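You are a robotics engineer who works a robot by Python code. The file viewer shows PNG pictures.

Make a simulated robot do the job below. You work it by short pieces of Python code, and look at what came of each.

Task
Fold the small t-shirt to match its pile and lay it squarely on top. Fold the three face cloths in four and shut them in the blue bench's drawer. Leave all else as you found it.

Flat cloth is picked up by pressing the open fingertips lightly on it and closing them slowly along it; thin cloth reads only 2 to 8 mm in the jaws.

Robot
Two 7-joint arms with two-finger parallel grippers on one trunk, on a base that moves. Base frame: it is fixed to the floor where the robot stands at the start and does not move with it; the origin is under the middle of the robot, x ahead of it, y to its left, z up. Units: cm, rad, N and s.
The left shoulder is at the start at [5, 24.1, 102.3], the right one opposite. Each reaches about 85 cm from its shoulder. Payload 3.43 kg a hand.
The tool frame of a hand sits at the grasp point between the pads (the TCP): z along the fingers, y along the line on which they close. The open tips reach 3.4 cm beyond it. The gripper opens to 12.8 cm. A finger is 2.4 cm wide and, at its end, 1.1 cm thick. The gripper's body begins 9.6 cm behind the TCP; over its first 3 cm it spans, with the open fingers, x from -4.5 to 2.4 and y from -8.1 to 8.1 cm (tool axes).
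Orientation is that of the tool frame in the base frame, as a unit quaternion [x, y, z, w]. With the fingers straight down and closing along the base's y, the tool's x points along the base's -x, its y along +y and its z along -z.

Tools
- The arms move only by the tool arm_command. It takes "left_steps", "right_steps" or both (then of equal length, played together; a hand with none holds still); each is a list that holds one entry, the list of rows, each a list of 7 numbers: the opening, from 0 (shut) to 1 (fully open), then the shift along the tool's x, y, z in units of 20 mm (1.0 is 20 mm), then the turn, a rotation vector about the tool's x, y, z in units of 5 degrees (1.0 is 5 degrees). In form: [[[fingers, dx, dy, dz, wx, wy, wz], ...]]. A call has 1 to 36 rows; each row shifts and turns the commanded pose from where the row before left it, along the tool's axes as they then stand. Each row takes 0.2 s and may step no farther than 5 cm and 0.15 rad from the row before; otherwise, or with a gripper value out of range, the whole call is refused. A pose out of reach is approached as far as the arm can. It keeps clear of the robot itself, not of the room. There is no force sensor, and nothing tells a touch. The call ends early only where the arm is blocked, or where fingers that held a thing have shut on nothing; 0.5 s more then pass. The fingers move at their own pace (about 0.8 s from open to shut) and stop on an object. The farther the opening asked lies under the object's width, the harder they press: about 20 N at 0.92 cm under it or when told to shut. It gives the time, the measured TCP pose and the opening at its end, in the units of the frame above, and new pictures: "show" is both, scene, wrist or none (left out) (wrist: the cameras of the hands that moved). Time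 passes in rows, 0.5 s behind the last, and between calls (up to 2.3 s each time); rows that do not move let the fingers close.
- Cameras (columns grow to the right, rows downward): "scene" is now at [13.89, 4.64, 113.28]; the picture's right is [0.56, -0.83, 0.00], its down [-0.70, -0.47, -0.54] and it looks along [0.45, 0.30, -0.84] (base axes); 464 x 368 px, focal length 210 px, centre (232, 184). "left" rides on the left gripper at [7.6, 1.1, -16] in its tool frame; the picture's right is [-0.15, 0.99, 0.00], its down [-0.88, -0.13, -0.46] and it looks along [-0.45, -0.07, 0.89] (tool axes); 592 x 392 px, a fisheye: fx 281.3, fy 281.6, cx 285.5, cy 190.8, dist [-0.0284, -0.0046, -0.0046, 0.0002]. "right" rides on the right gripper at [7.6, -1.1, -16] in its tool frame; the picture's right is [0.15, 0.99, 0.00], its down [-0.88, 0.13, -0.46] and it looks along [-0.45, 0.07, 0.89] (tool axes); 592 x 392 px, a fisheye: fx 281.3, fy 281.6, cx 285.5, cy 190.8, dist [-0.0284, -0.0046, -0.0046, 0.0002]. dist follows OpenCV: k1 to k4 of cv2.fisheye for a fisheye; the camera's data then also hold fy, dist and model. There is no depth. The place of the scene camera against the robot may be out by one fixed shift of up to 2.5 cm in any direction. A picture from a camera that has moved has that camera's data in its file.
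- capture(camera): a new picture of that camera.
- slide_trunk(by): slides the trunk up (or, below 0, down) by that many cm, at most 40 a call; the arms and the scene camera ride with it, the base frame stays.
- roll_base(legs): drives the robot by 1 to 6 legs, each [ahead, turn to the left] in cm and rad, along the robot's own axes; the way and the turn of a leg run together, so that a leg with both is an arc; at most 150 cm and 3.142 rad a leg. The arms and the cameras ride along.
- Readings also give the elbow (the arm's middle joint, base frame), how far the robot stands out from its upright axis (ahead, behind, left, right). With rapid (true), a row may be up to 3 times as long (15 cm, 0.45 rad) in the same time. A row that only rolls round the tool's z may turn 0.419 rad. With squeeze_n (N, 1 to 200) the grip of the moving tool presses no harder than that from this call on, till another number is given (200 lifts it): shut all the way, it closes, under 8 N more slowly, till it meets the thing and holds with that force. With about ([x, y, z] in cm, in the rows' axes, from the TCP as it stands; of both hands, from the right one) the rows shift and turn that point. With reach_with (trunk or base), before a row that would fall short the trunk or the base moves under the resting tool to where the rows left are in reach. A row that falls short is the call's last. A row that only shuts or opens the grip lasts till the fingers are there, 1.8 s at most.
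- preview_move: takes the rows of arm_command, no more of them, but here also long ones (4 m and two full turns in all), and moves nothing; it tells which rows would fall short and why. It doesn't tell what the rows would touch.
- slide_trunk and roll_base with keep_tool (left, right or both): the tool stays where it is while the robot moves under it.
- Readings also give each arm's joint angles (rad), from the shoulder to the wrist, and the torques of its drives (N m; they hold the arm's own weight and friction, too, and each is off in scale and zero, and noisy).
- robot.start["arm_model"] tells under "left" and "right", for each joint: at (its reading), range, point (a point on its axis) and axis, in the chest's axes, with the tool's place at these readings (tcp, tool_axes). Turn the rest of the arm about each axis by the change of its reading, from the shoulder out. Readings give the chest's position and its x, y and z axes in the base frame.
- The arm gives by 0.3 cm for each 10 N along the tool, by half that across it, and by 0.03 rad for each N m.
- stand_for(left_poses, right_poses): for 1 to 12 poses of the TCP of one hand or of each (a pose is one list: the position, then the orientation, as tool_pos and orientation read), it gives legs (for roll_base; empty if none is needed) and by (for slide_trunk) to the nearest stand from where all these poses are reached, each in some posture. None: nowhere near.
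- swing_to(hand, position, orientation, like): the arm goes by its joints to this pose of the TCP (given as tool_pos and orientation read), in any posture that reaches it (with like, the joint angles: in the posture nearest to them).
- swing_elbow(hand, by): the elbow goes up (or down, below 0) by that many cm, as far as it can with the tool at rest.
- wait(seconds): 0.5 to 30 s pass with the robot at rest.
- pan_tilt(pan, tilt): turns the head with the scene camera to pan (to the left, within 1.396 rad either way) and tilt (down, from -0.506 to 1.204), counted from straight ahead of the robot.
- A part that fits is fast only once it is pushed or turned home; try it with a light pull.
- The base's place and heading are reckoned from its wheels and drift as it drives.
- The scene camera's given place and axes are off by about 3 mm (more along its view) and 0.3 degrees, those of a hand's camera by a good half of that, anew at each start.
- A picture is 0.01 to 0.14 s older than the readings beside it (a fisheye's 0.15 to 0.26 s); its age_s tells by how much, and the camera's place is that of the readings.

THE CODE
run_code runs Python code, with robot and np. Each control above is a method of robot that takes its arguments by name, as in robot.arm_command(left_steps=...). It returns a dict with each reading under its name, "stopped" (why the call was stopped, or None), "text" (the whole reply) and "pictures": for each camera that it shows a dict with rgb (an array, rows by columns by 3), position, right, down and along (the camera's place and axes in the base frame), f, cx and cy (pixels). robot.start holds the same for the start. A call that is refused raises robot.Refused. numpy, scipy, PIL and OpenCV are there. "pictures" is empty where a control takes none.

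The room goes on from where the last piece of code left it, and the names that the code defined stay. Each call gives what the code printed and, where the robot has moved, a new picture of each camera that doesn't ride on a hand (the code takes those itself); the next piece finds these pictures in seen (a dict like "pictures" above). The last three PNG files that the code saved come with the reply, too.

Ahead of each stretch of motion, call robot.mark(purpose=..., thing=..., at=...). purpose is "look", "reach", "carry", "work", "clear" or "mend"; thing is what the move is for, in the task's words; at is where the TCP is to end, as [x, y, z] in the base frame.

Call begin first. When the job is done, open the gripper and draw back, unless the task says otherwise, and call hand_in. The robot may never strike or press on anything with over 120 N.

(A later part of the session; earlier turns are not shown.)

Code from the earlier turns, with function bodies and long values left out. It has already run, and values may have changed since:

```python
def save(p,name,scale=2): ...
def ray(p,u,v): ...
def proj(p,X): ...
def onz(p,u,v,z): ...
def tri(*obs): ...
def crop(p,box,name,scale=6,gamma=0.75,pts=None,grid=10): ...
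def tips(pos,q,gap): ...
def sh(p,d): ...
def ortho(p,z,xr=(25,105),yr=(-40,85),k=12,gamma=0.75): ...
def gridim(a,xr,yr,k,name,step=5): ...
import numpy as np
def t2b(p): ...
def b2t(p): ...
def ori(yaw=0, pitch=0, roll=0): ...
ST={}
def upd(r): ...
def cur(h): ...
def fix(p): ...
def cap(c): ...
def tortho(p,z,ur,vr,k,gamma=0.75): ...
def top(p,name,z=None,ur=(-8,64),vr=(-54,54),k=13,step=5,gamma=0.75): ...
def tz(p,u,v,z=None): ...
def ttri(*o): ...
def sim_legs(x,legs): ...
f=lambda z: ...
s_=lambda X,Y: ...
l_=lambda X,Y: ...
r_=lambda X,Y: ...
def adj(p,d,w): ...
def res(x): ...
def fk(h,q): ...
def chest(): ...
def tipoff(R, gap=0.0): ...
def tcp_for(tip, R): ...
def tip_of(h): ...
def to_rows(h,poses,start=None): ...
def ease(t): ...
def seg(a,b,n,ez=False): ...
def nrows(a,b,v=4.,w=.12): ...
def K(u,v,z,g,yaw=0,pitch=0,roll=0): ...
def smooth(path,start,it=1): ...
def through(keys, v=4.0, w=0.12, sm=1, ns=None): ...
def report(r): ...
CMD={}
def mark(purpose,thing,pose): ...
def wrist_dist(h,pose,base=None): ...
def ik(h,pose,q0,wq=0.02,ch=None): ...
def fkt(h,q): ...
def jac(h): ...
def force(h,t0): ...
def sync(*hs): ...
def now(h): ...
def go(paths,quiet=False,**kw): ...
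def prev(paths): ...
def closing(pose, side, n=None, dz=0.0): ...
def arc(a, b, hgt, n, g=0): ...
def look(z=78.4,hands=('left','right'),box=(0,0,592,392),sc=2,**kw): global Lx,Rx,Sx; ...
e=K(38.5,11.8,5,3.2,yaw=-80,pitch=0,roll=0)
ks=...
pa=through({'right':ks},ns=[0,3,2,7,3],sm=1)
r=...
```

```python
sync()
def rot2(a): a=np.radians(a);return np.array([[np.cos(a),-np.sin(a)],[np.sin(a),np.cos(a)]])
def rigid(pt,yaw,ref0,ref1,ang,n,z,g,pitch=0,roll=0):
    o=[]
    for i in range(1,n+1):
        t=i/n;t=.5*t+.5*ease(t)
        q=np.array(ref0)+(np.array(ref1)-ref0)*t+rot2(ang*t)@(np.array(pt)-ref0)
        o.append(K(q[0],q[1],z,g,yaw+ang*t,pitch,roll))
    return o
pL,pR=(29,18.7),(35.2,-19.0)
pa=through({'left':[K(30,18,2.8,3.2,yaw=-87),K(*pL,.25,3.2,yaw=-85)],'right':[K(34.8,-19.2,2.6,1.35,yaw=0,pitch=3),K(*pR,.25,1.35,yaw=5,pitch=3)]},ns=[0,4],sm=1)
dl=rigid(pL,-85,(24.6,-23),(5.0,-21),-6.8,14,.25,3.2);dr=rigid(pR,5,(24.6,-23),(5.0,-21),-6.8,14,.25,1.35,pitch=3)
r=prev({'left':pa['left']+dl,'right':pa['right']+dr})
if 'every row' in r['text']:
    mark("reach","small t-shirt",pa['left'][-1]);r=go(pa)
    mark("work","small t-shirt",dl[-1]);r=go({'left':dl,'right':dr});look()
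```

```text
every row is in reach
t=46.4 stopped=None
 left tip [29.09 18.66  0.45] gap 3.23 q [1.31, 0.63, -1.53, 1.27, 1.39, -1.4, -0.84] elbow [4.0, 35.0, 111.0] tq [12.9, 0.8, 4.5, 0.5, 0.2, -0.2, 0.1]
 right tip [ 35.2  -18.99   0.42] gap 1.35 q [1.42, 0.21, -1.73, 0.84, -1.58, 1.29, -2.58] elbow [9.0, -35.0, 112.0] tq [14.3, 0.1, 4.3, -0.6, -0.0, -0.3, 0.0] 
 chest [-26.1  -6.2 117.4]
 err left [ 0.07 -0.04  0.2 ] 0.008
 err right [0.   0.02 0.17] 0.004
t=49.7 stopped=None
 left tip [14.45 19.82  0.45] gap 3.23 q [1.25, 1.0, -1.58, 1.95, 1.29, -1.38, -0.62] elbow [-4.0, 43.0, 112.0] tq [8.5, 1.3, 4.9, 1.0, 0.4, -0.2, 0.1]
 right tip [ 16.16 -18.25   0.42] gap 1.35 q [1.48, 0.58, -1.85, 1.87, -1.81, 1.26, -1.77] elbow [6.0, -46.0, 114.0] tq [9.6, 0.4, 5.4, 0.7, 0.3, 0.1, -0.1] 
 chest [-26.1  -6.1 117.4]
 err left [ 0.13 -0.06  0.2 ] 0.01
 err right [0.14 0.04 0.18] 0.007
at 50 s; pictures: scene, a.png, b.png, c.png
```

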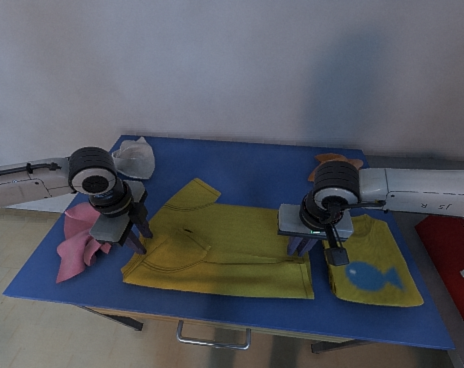

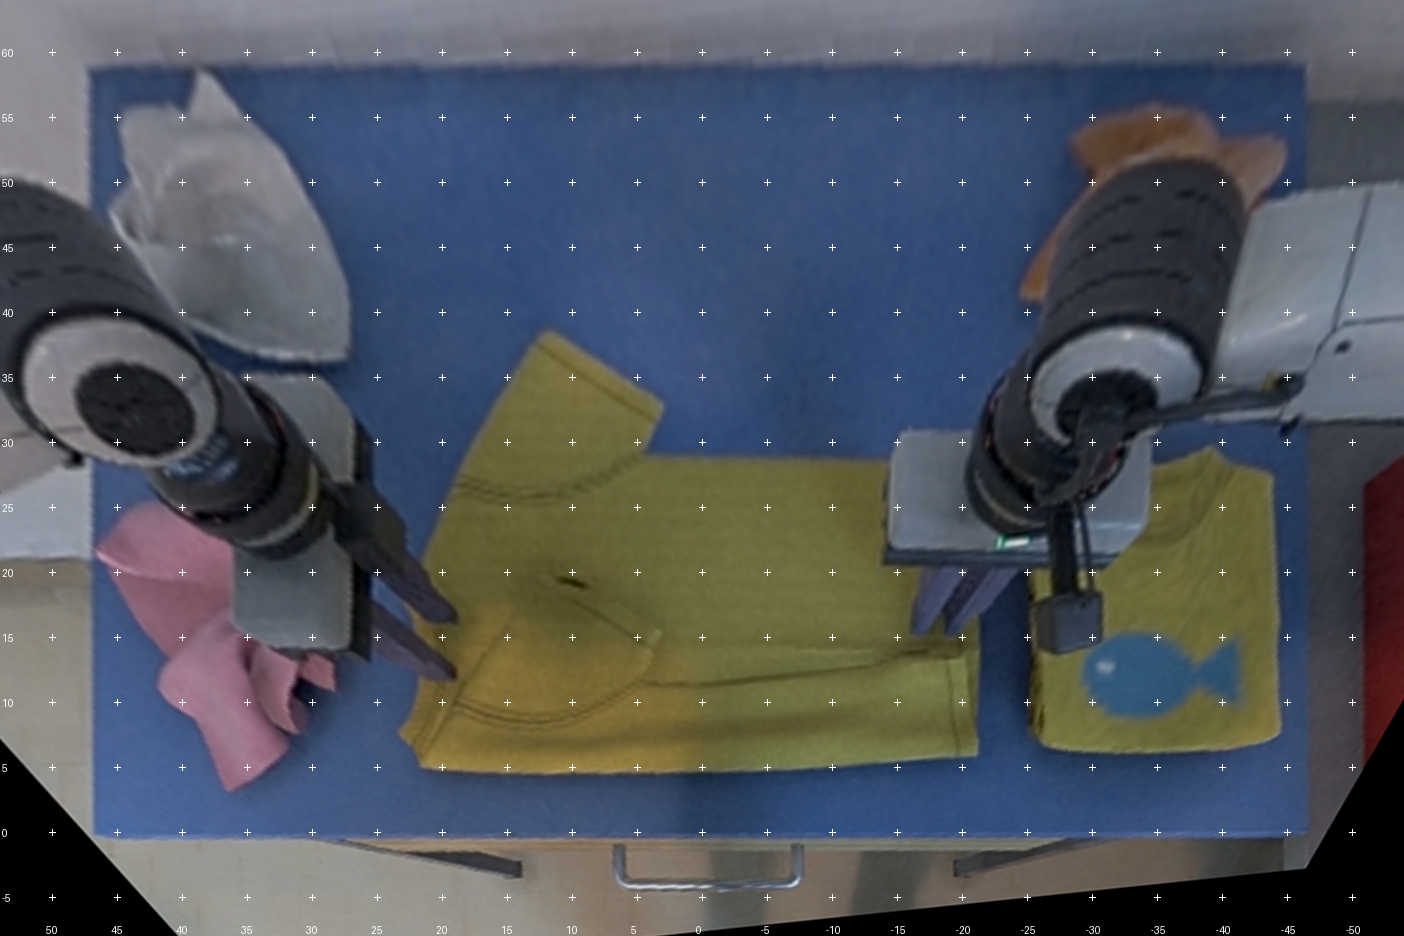

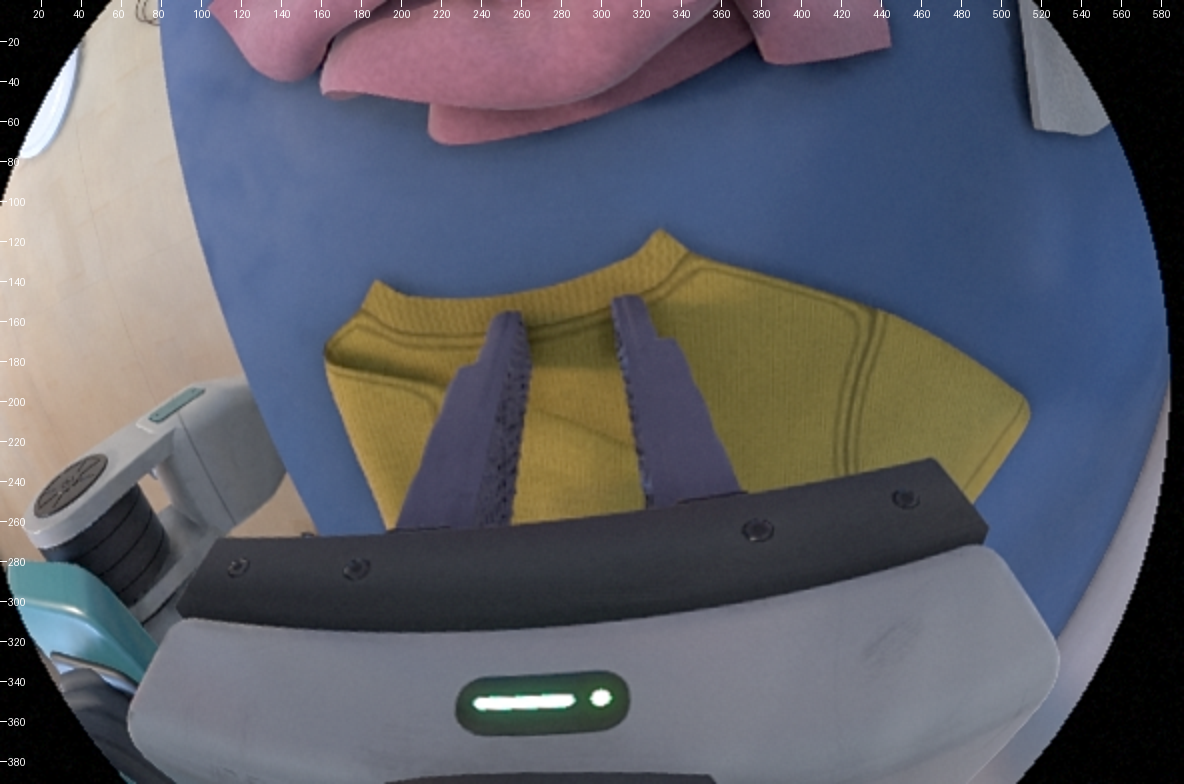

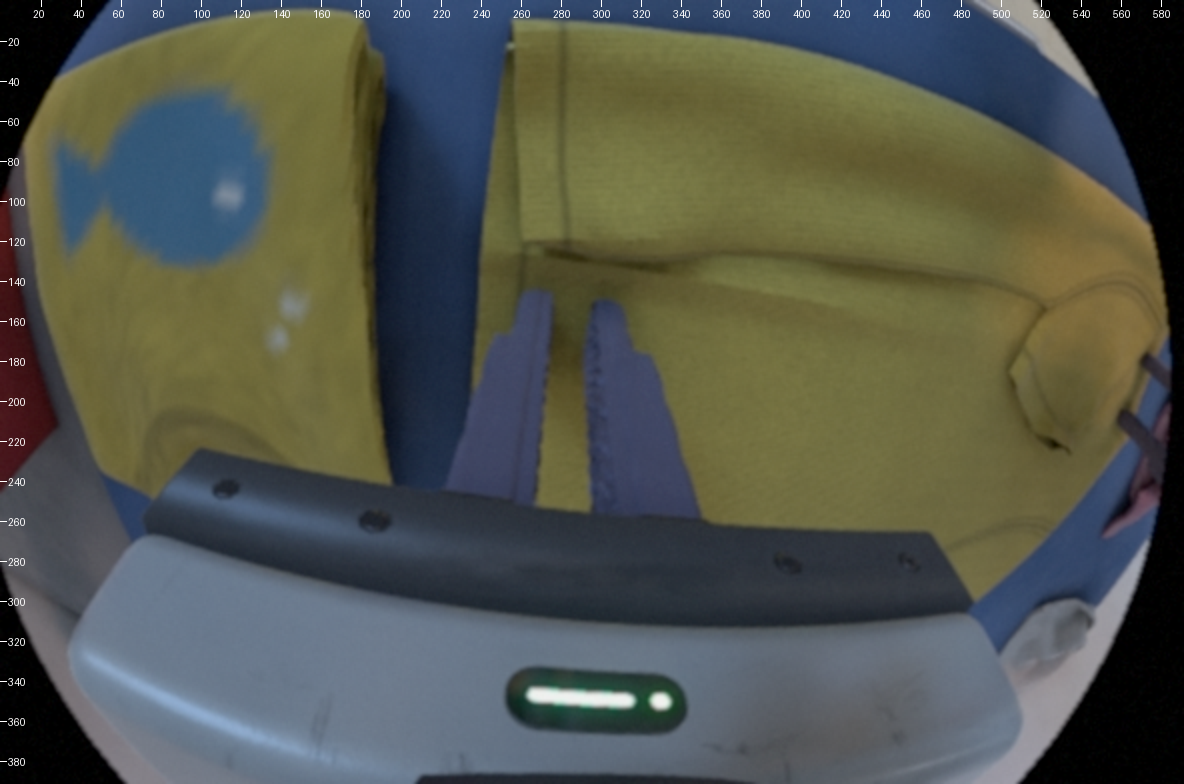

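```python
e=K(17.6,-18.15,.25,1.35,yaw=-1,pitch=3)
mark("mend","small t-shirt",e)
r=go(through({'right':[e]},ns=[3],sm=0),quiet=True)
look(hands=('right',))
```

```text
at 51 s; pictures: scene, a.png, c.png
```

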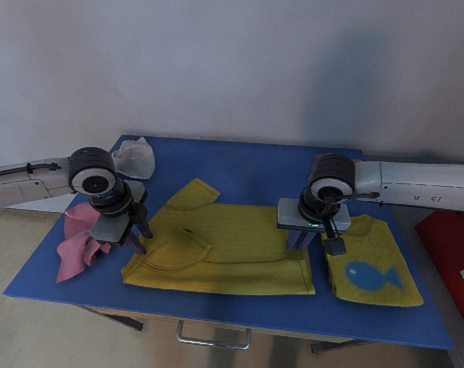

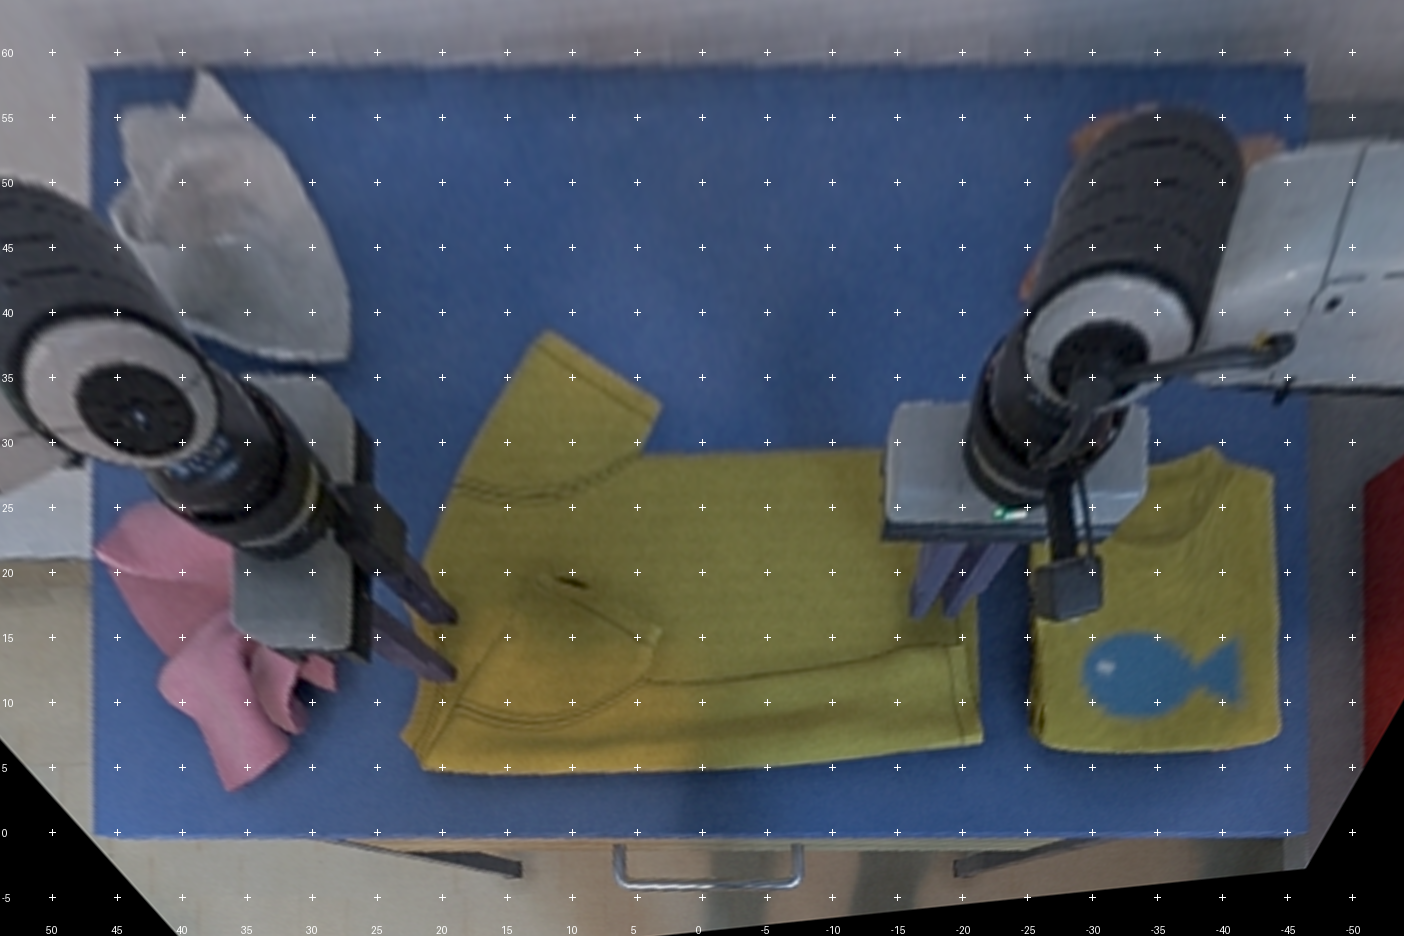

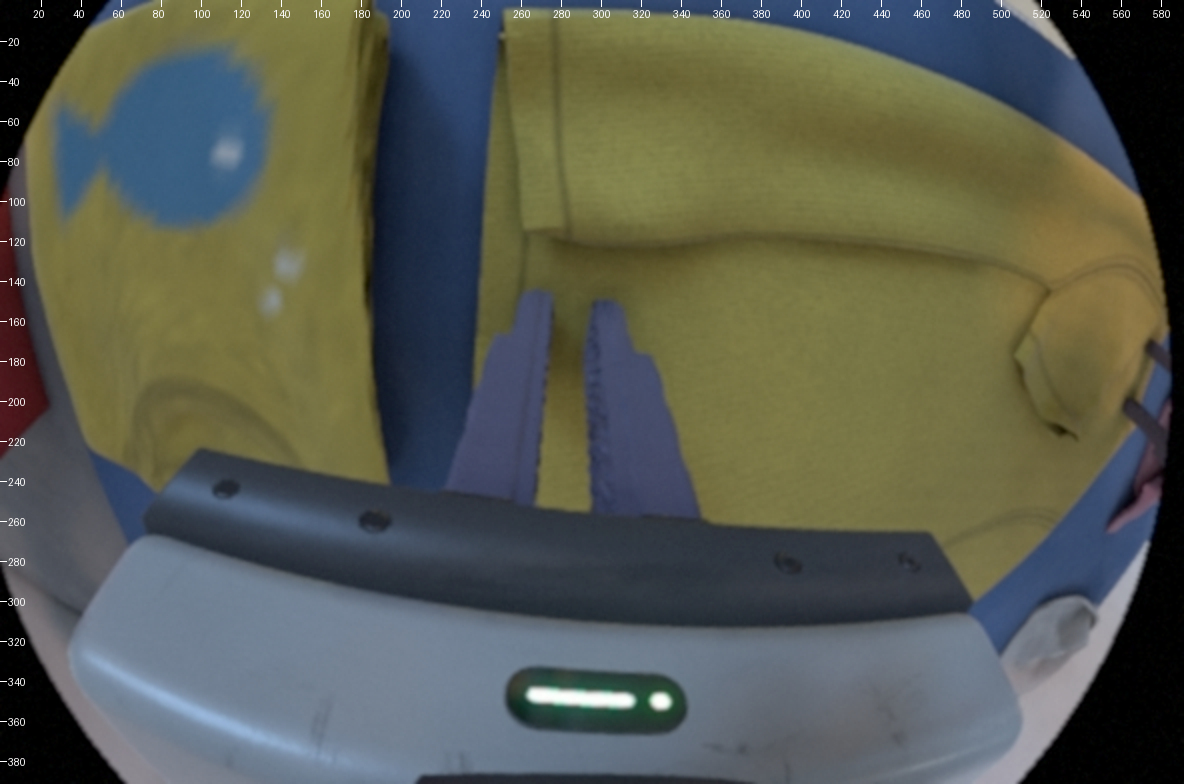

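```python
a=K(35.6,11.8,1.8,3.2,yaw=-90);b=K(28.1,-19.6,1.8,2.4,yaw=-90)
pa=through({'left':[K(15,19.6,2.5,3.2,yaw=-92),K(33,12.8,4,3.2,yaw=-90),a],'right':[K(18,-18.2,2.5,1.35,yaw=-5,pitch=3),K(27,-19.4,4,2.4,yaw=-82),b]},ns=[2,0,2],sm=1,w=.14)
mark("reach","small t-shirt",a)
r=prev(pa)
if 'every row' in r['text']:
    r=go(pa);look()
    top(Lx,'b.png',z=78.2,ur=(28,42),vr=(2,20),k=50,step=1);top(Rx,'c.png',z=78.2,ur=(20,34),vr=(-26,-10),k=50,step=1)
```

```text
every row is in reach
t=54.3 stopped=None
 left tip [35.54 11.85  1.77] gap 3.21 q [1.35, 0.27, -1.49, 0.78, 1.41, -1.44, -1.06] elbow [9.0, 25.0, 111.0] tq [16.6, -0.2, 4.5, 0.6, -0.1, 0.2, 0.1]
 right tip [ 28.09 -19.57   1.82] gap 2.35 q [1.45, 0.41, -1.73, 1.28, -1.62, 1.34, -0.69] elbow [8.0, -41.0, 114.0] tq [14.2, -0.3, 6.9, -0.3, 0.1, 0.1, -0.1] 
 chest [-26.1  -6.1 117.3]
 err left [-0.08  0.03 -0.03] 0.006
 err right [-0.01  0.03  0.02] 0.0
at 54 s; pictures: scene, a.png, b.png, c.png
```

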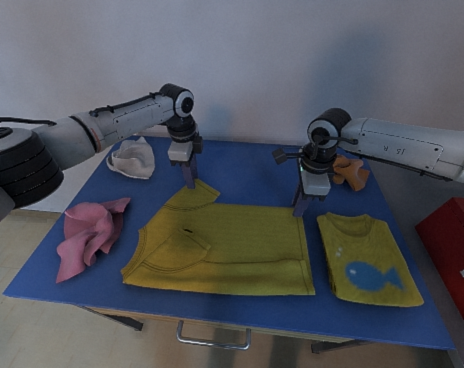

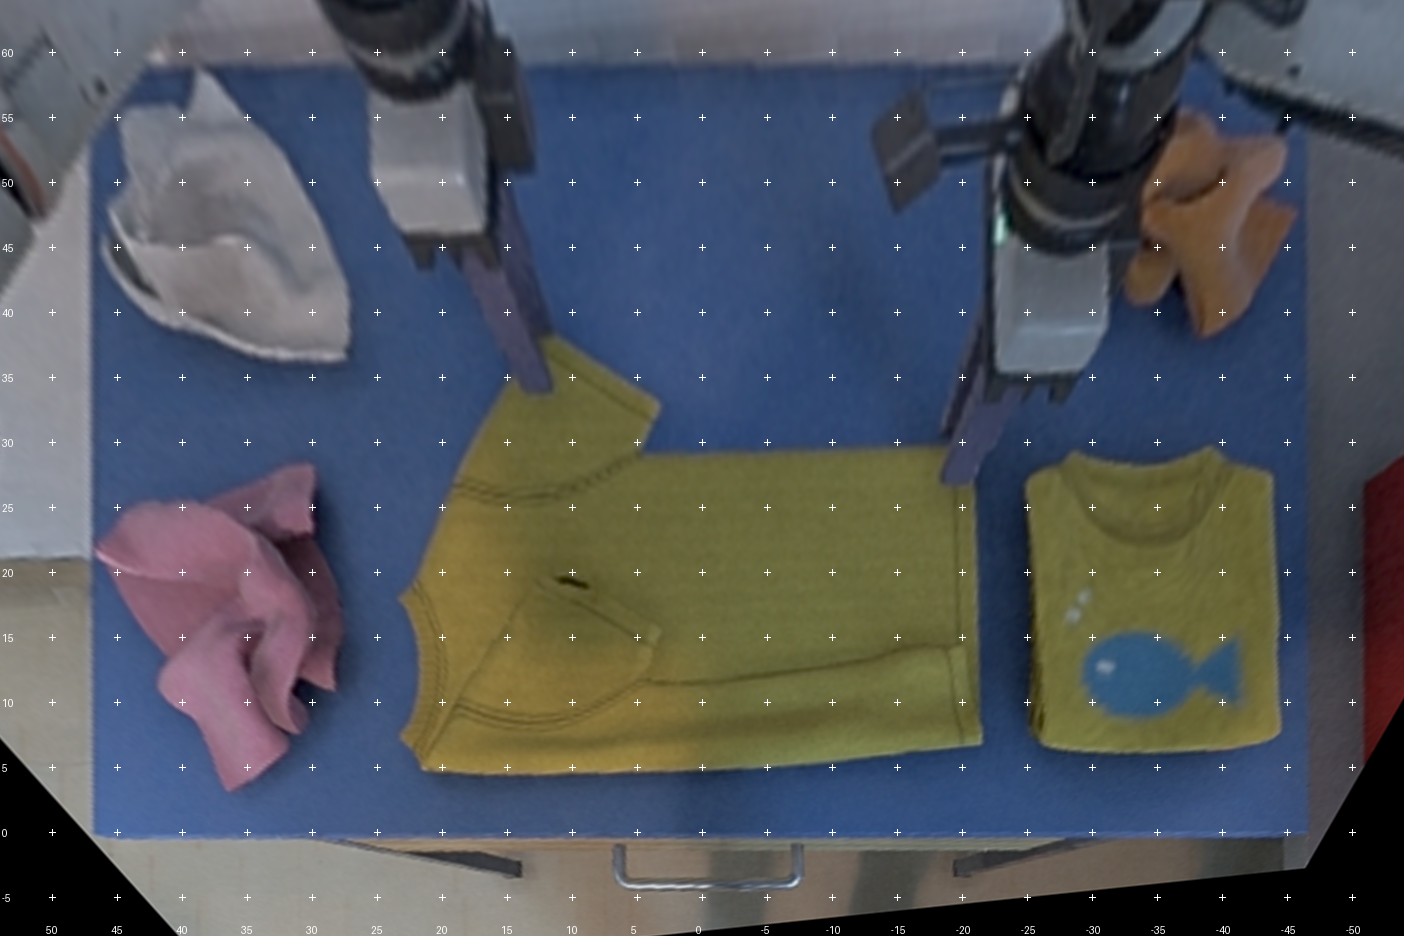

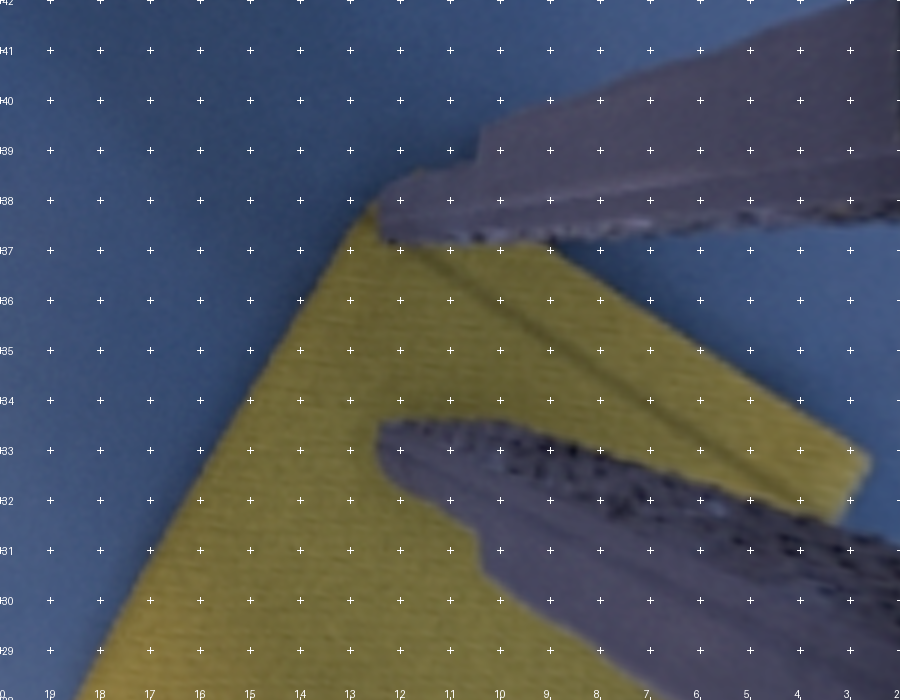

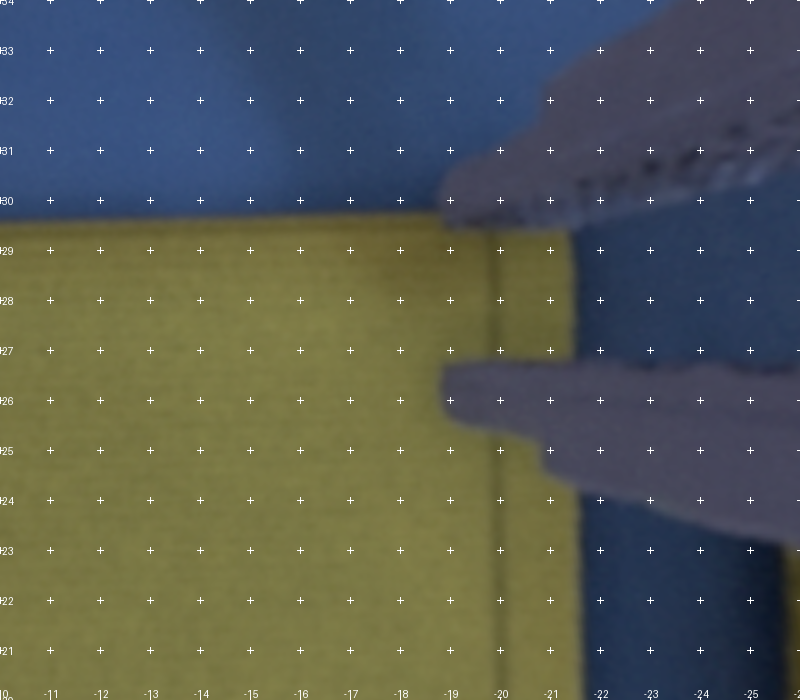

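```python
def arch(a,b,hgt,n,g=0,bias=.35):
    o=[]
    for i in range(1,n+1):
        t=i/n;t=.55*t+.45*ease(t);s=bias*(1-np.cos(np.pi*t))/2+(1-bias)*t
        f=lambda k:a.get(k,0)+(b.get(k,0)-a.get(k,0))*s
        o.append(K(f('u'),f('v'),f('z')+hgt*np.sin(np.pi*t),g,f('yaw'),f('pitch'),f('roll')))
    return o
def pinch(poses,sides,nd=3):
    pa=through({h:[poses[h]] for h in poses},ns=[nd],sm=0)
    n=max(max(2,int(np.ceil((poses[h][2]-1.3)/0.55))) for h in poses)
    n=min([n]+[max(1,int((poses[h][2]-1.3)/0.33)) for h in poses])
    for h in poses:pa[h]+=[poses[h]]+closing(poses[h],sides[h],n=n)
    return pa
a=K(35.7,11.7,.2,3.2,yaw=-90);b=K(27.9,-20.0,.2,2.4,yaw=-90)
mark("reach","small t-shirt",a)
r=go(pinch({'left':a,'right':b},{'left':-1,'right':-1}))
if min(ST['left_finger_gap'],ST['right_finger_gap'])>.25:
    pl=arch(dict(u=34.35,v=11.7,z=.4,yaw=-90),dict(u=13.6,v=11.7,z=2.2,yaw=-90),7,15)
    pr=arch(dict(u=26.95,v=-20,z=.4,yaw=-90),dict(u=21.6,v=-20,z=1.9,yaw=-90),1.6,15)
    mark("work","small t-shirt",pl[-1])
    r=go({'left':pl,'right':pr})
look()
```

```text
t=56.3 stopped=None
 left tip [34.51 11.68  0.47] gap 0.46 q [1.32, 0.3, -1.49, 0.86, 1.39, -1.42, -1.02] elbow [8.0, 25.0, 110.0] tq [13.5, -0.3, 4.1, 0.4, 0.1, -0.3, 0.1]
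 right tip [ 27.08 -19.97   0.45] gap 0.00 q [1.43, 0.44, -1.74, 1.33, -1.65, 1.31, -0.66] elbow [8.0, -42.0, 113.0] tq [11.8, 1.2, 4.6, 0.6, 0.2, 0.1, 0.0] 
 chest [-26.1  -6.2 117.3]
 err left [ 0.14 -0.    0.27] 0.007
 err right [0.1  0.04 0.25] 0.009
at 56 s; pictures: scene, a.png, b.png, c.png
```

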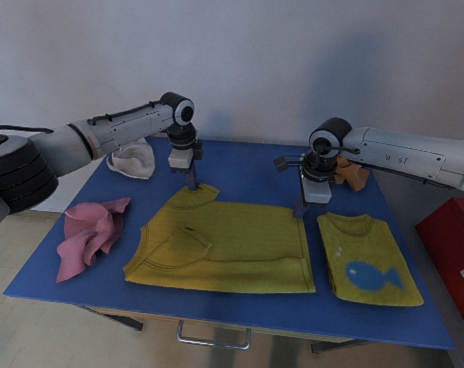

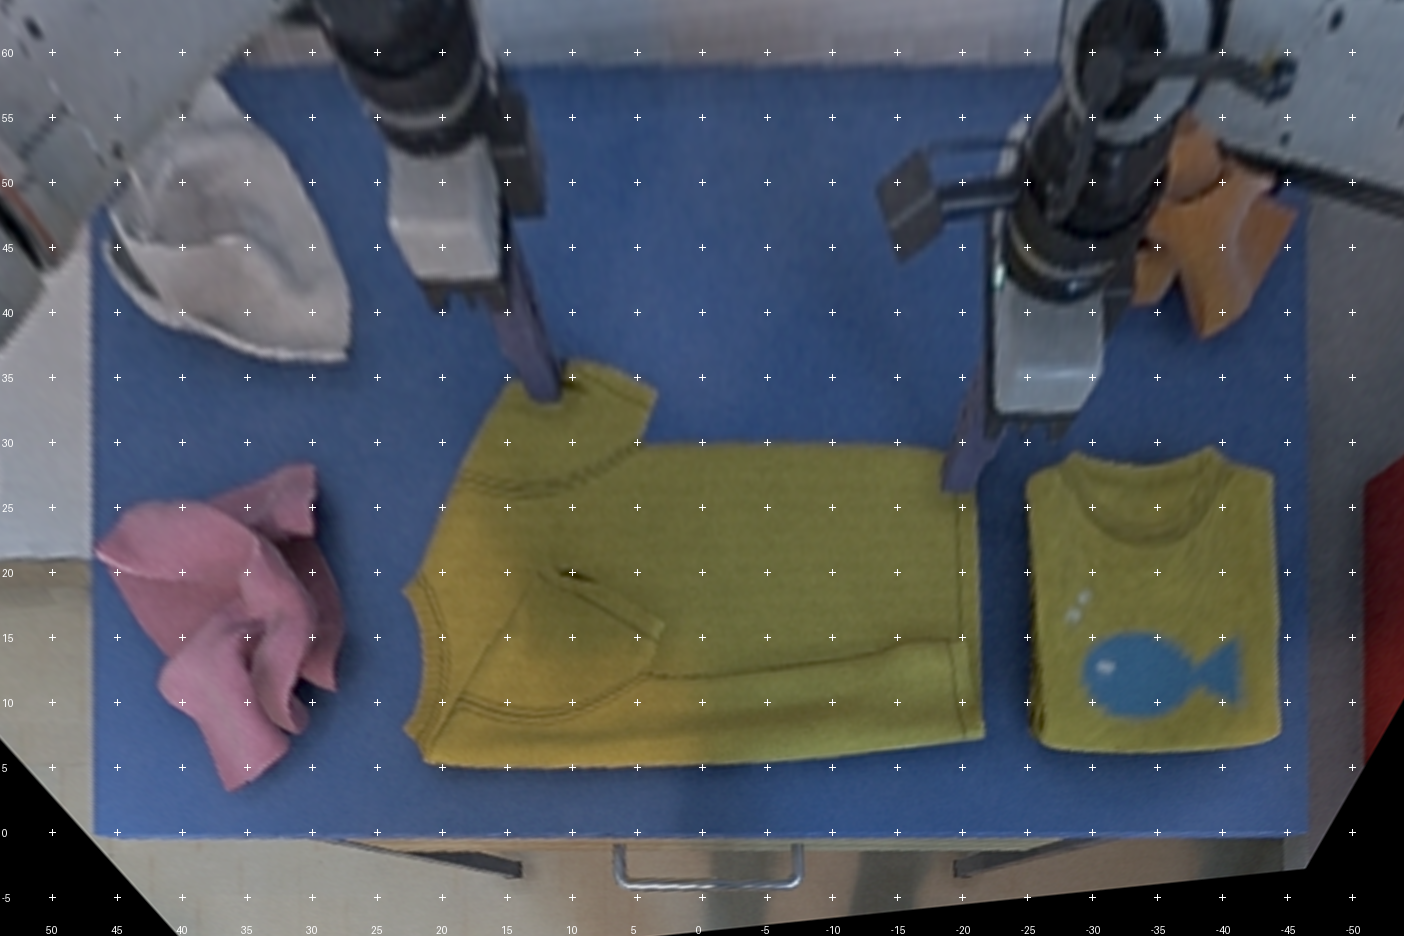

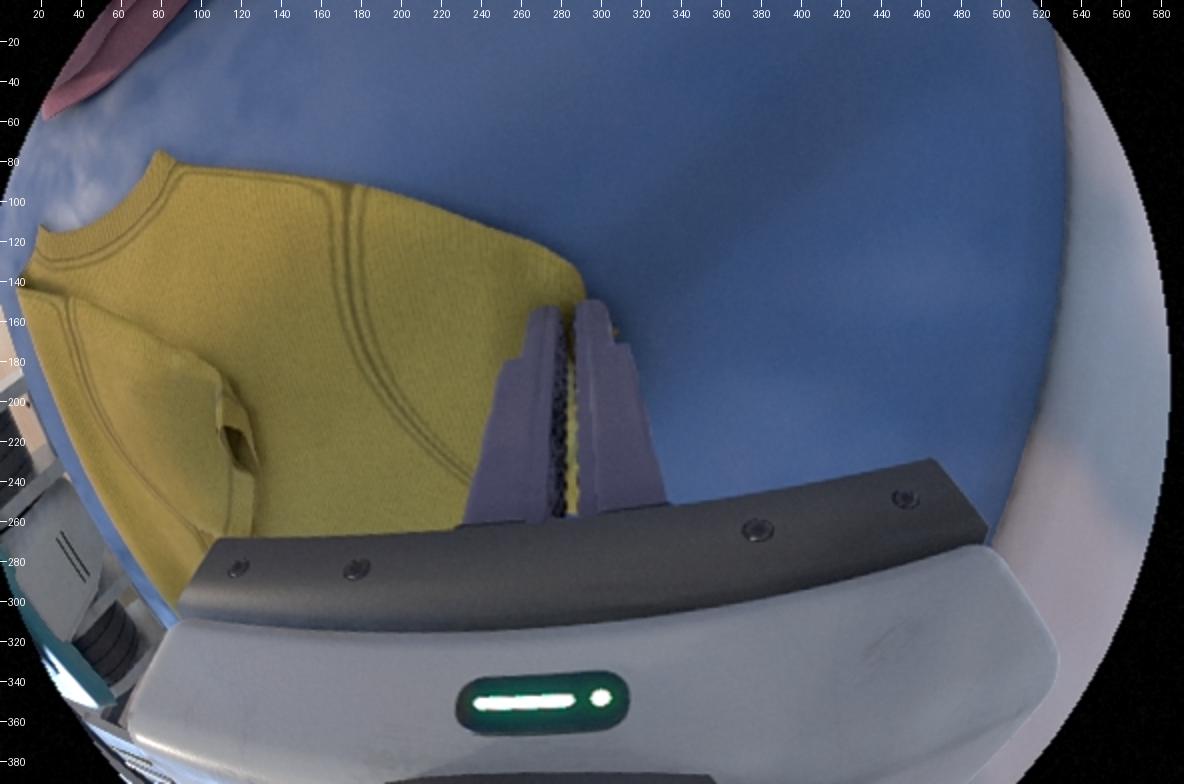

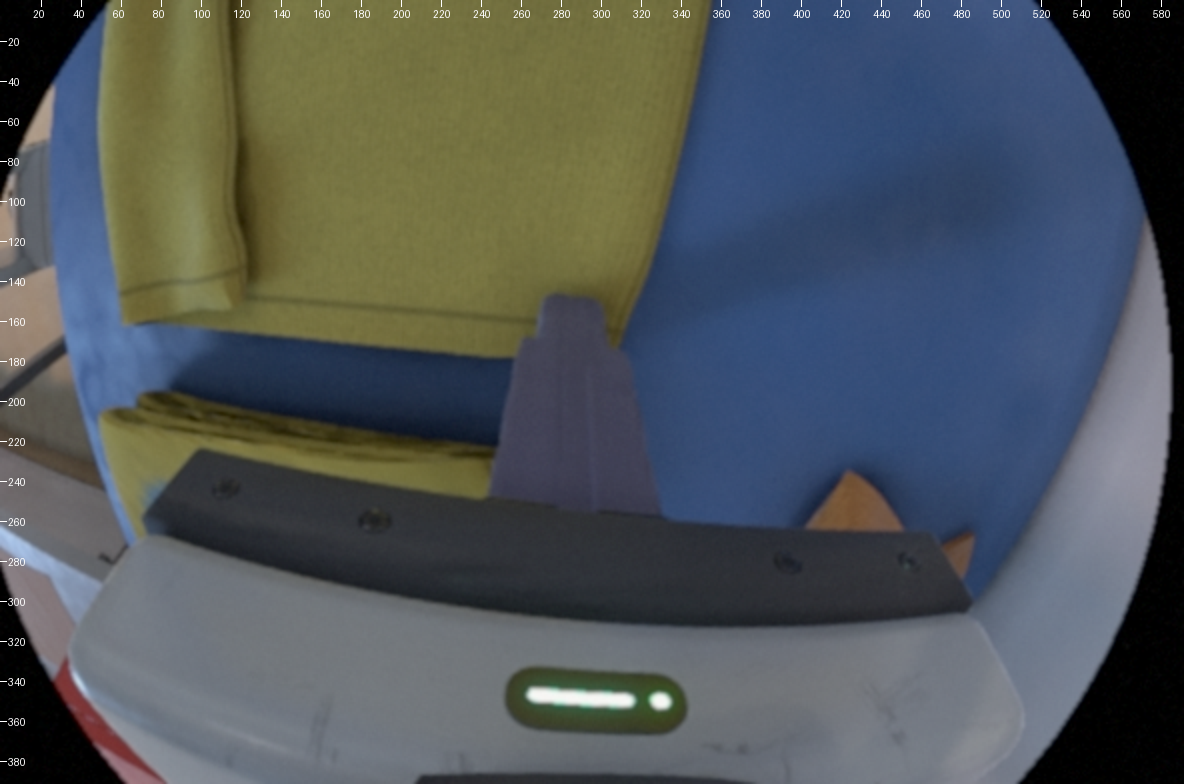

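```python
b=K(27.3,-19.9,1.6,3.6,yaw=-90)
mark("mend","small t-shirt",b)
pa={'right':seg(CMD['right'],K(27.1,-19.9,1.4,0,yaw=-90),1)+[K(27.2,-19.9,1.6,3.6,yaw=-90),b]}
r=go(pa);Rx=cap('right');top(Rx,'c.png',z=78.2,ur=(20,34),vr=(-26,-10),k=50,step=1)
```

```text
t=57.5 stopped=None
 left tip [34.5  11.68  0.47] gap 0.46 q [1.32, 0.31, -1.49, 0.86, 1.39, -1.42, -1.02] elbow [8.0, 26.0, 110.0] tq [13.8, -0.3, 3.8, 0.3, 0.0, -0.2, 0.0]
 right tip [ 27.33 -19.89   1.62] gap 3.60 q [1.45, 0.44, -1.73, 1.32, -1.63, 1.34, -0.67] elbow [8.0, -42.0, 114.0] tq [14.9, 0.4, 6.5, 0.1, 0.1, -0.1, 0.0] 
 chest [-26.1  -6.2 117.3]
 err right [0.03 0.01 0.02] 0.003
at 58 s; pictures: scene, c.png
```

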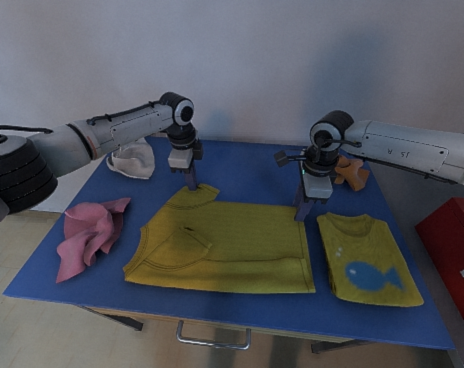

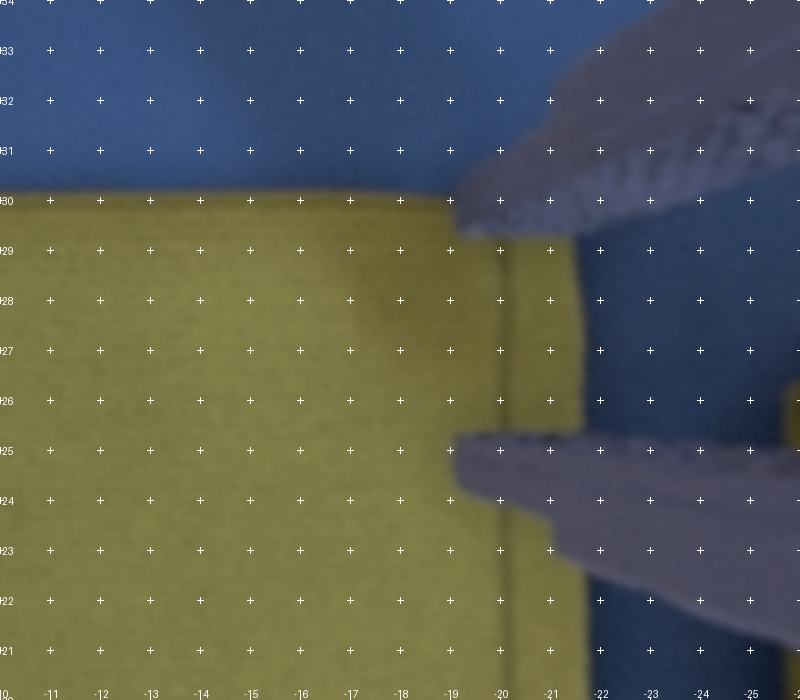

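```python
b=K(27.5,-20.0,.15,3.6,yaw=-90)
mark("mend","small t-shirt",b)
r=go(pinch({'right':b},{'right':-1},nd=2))
if min(ST['left_finger_gap'],ST['right_finger_gap'])>.25:
    pl=arch(dict(u=34.35,v=11.7,z=.4,yaw=-90),dict(u=14.4,v=11.7,z=2.2,yaw=-90),7,15)
    pr=arch(dict(u=25.95,v=-20,z=.4,yaw=-90),dict(u=22.4,v=-20,z=1.9,yaw=-90),1.2,15)
    mark("work","small t-shirt",pl[-1])
    r=go({'left':pl,'right':pr})
look()
```

```text
t=59.8 stopped=None
 left tip [34.46 11.7   0.47] gap 0.46 q [1.32, 0.3, -1.49, 0.86, 1.39, -1.42, -1.02] elbow [8.0, 25.0, 110.0] tq [14.0, -0.6, 3.9, -0.1, 0.0, -0.2, 0.0]
 right tip [ 26.07 -19.9    0.45] gap 0.49 q [1.43, 0.46, -1.74, 1.38, -1.66, 1.32, -0.63] elbow [7.0, -42.0, 113.0] tq [11.0, 1.0, 5.1, 0.3, 0.2, 0.1, -0.1] 
 chest [-26.1  -6.2 117.3]
 err right [0.1  0.12 0.3 ] 0.004
t=63.2 stopped=None
 left tip [14.36 11.71  2.09] gap 0.46 q [1.27, 0.78, -1.56, 1.95, 1.3, -1.47, -0.39] elbow [1.0, 38.0, 110.0] tq [11.4, 0.5, 6.4, 0.8, 0.0, 0.0, 0.0]
 right tip [ 22.44 -20.03   1.93] gap 0.46 q [1.46, 0.54, -1.75, 1.57, -1.67, 1.34, -0.51] elbow [7.0, -44.0, 114.0] tq [13.4, 0.5, 6.9, 0.2, -0.1, -0.0, -0.0] 
 chest [-26.1  -6.1 117.4]
 err left [-0.04  0.01 -0.11] 0.002
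 err right [ 0.04 -0.01  0.04] 0.006
at 64 s; pictures: scene, a.png, b.png, c.png
```

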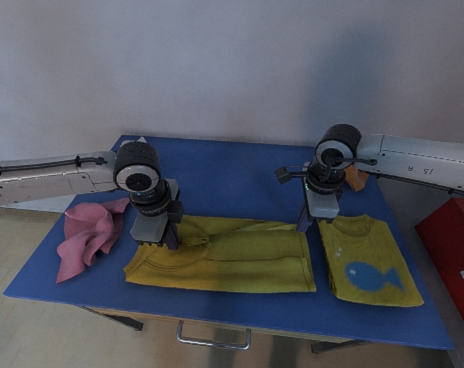

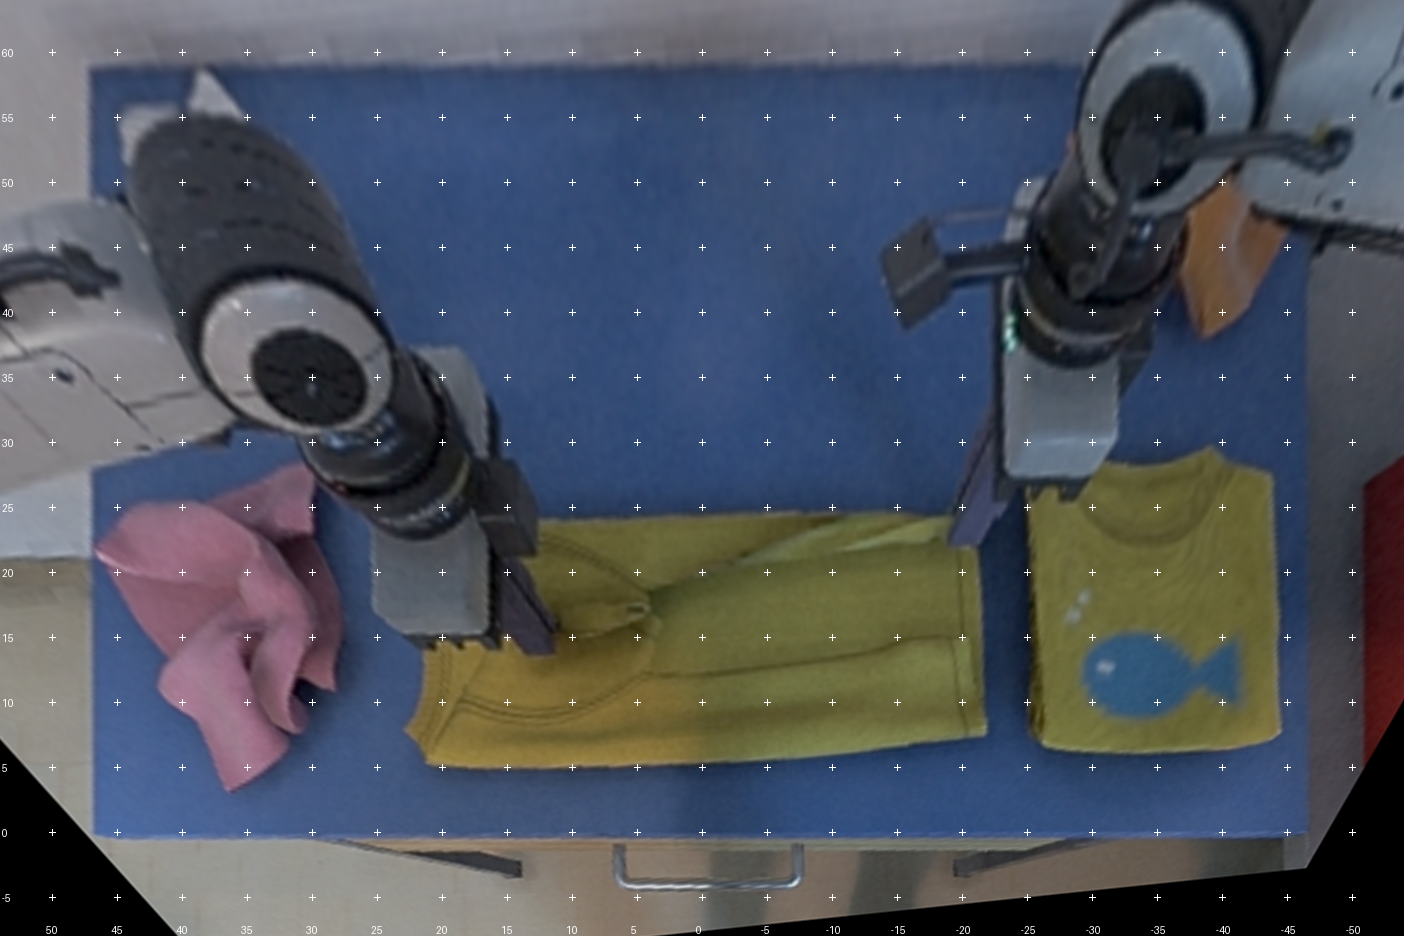

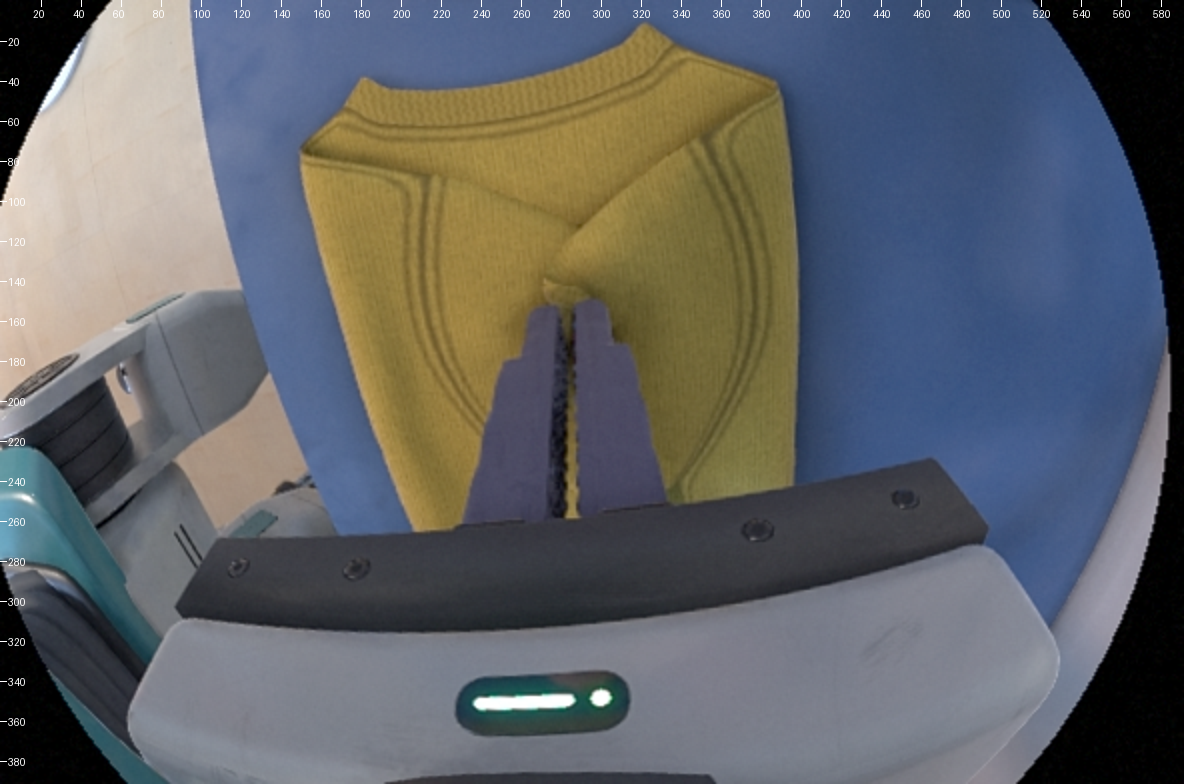

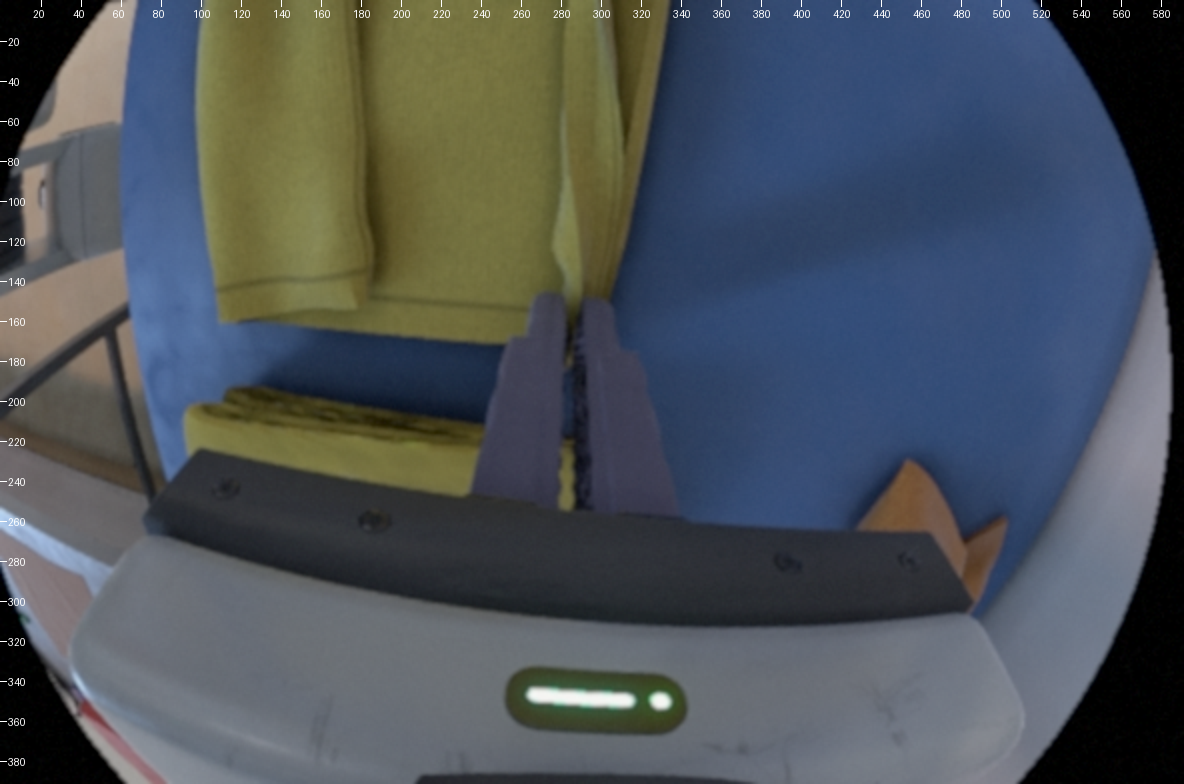

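```python
a=K(11.9,11.7,1.8,0,yaw=-90);b=K(21.2,-20,1.7,0,yaw=-90)
mark("work","small t-shirt",a)
r=go(through({'left':[a],'right':[b]},ns=[4],sm=0))
look()
top(Lx,'b.png',z=78.6,ur=(0,30),vr=(0,26),k=30,step=2)
```

```text
t=64.8 stopped=None
 left tip [11.89 11.72  1.77] gap 0.46 q [1.27, 0.81, -1.59, 2.04, 1.27, -1.46, -0.32] elbow [1.0, 39.0, 111.0] tq [10.8, 0.6, 5.7, 1.3, 0.2, 0.0, 0.0]
 right tip [ 21.23 -20.02   1.72] gap 0.48 q [1.45, 0.56, -1.75, 1.63, -1.69, 1.34, -0.48] elbow [6.0, -45.0, 114.0] tq [13.0, 0.3, 7.2, -0.3, 0.1, -0.0, -0.1] 
 chest [-26.1  -6.1 117.4]
 err left [-0.02  0.01 -0.03] 0.002
 err right [ 0.03 -0.    0.03] 0.006
at 66 s; pictures: scene, a.png, c.png, b.png
```

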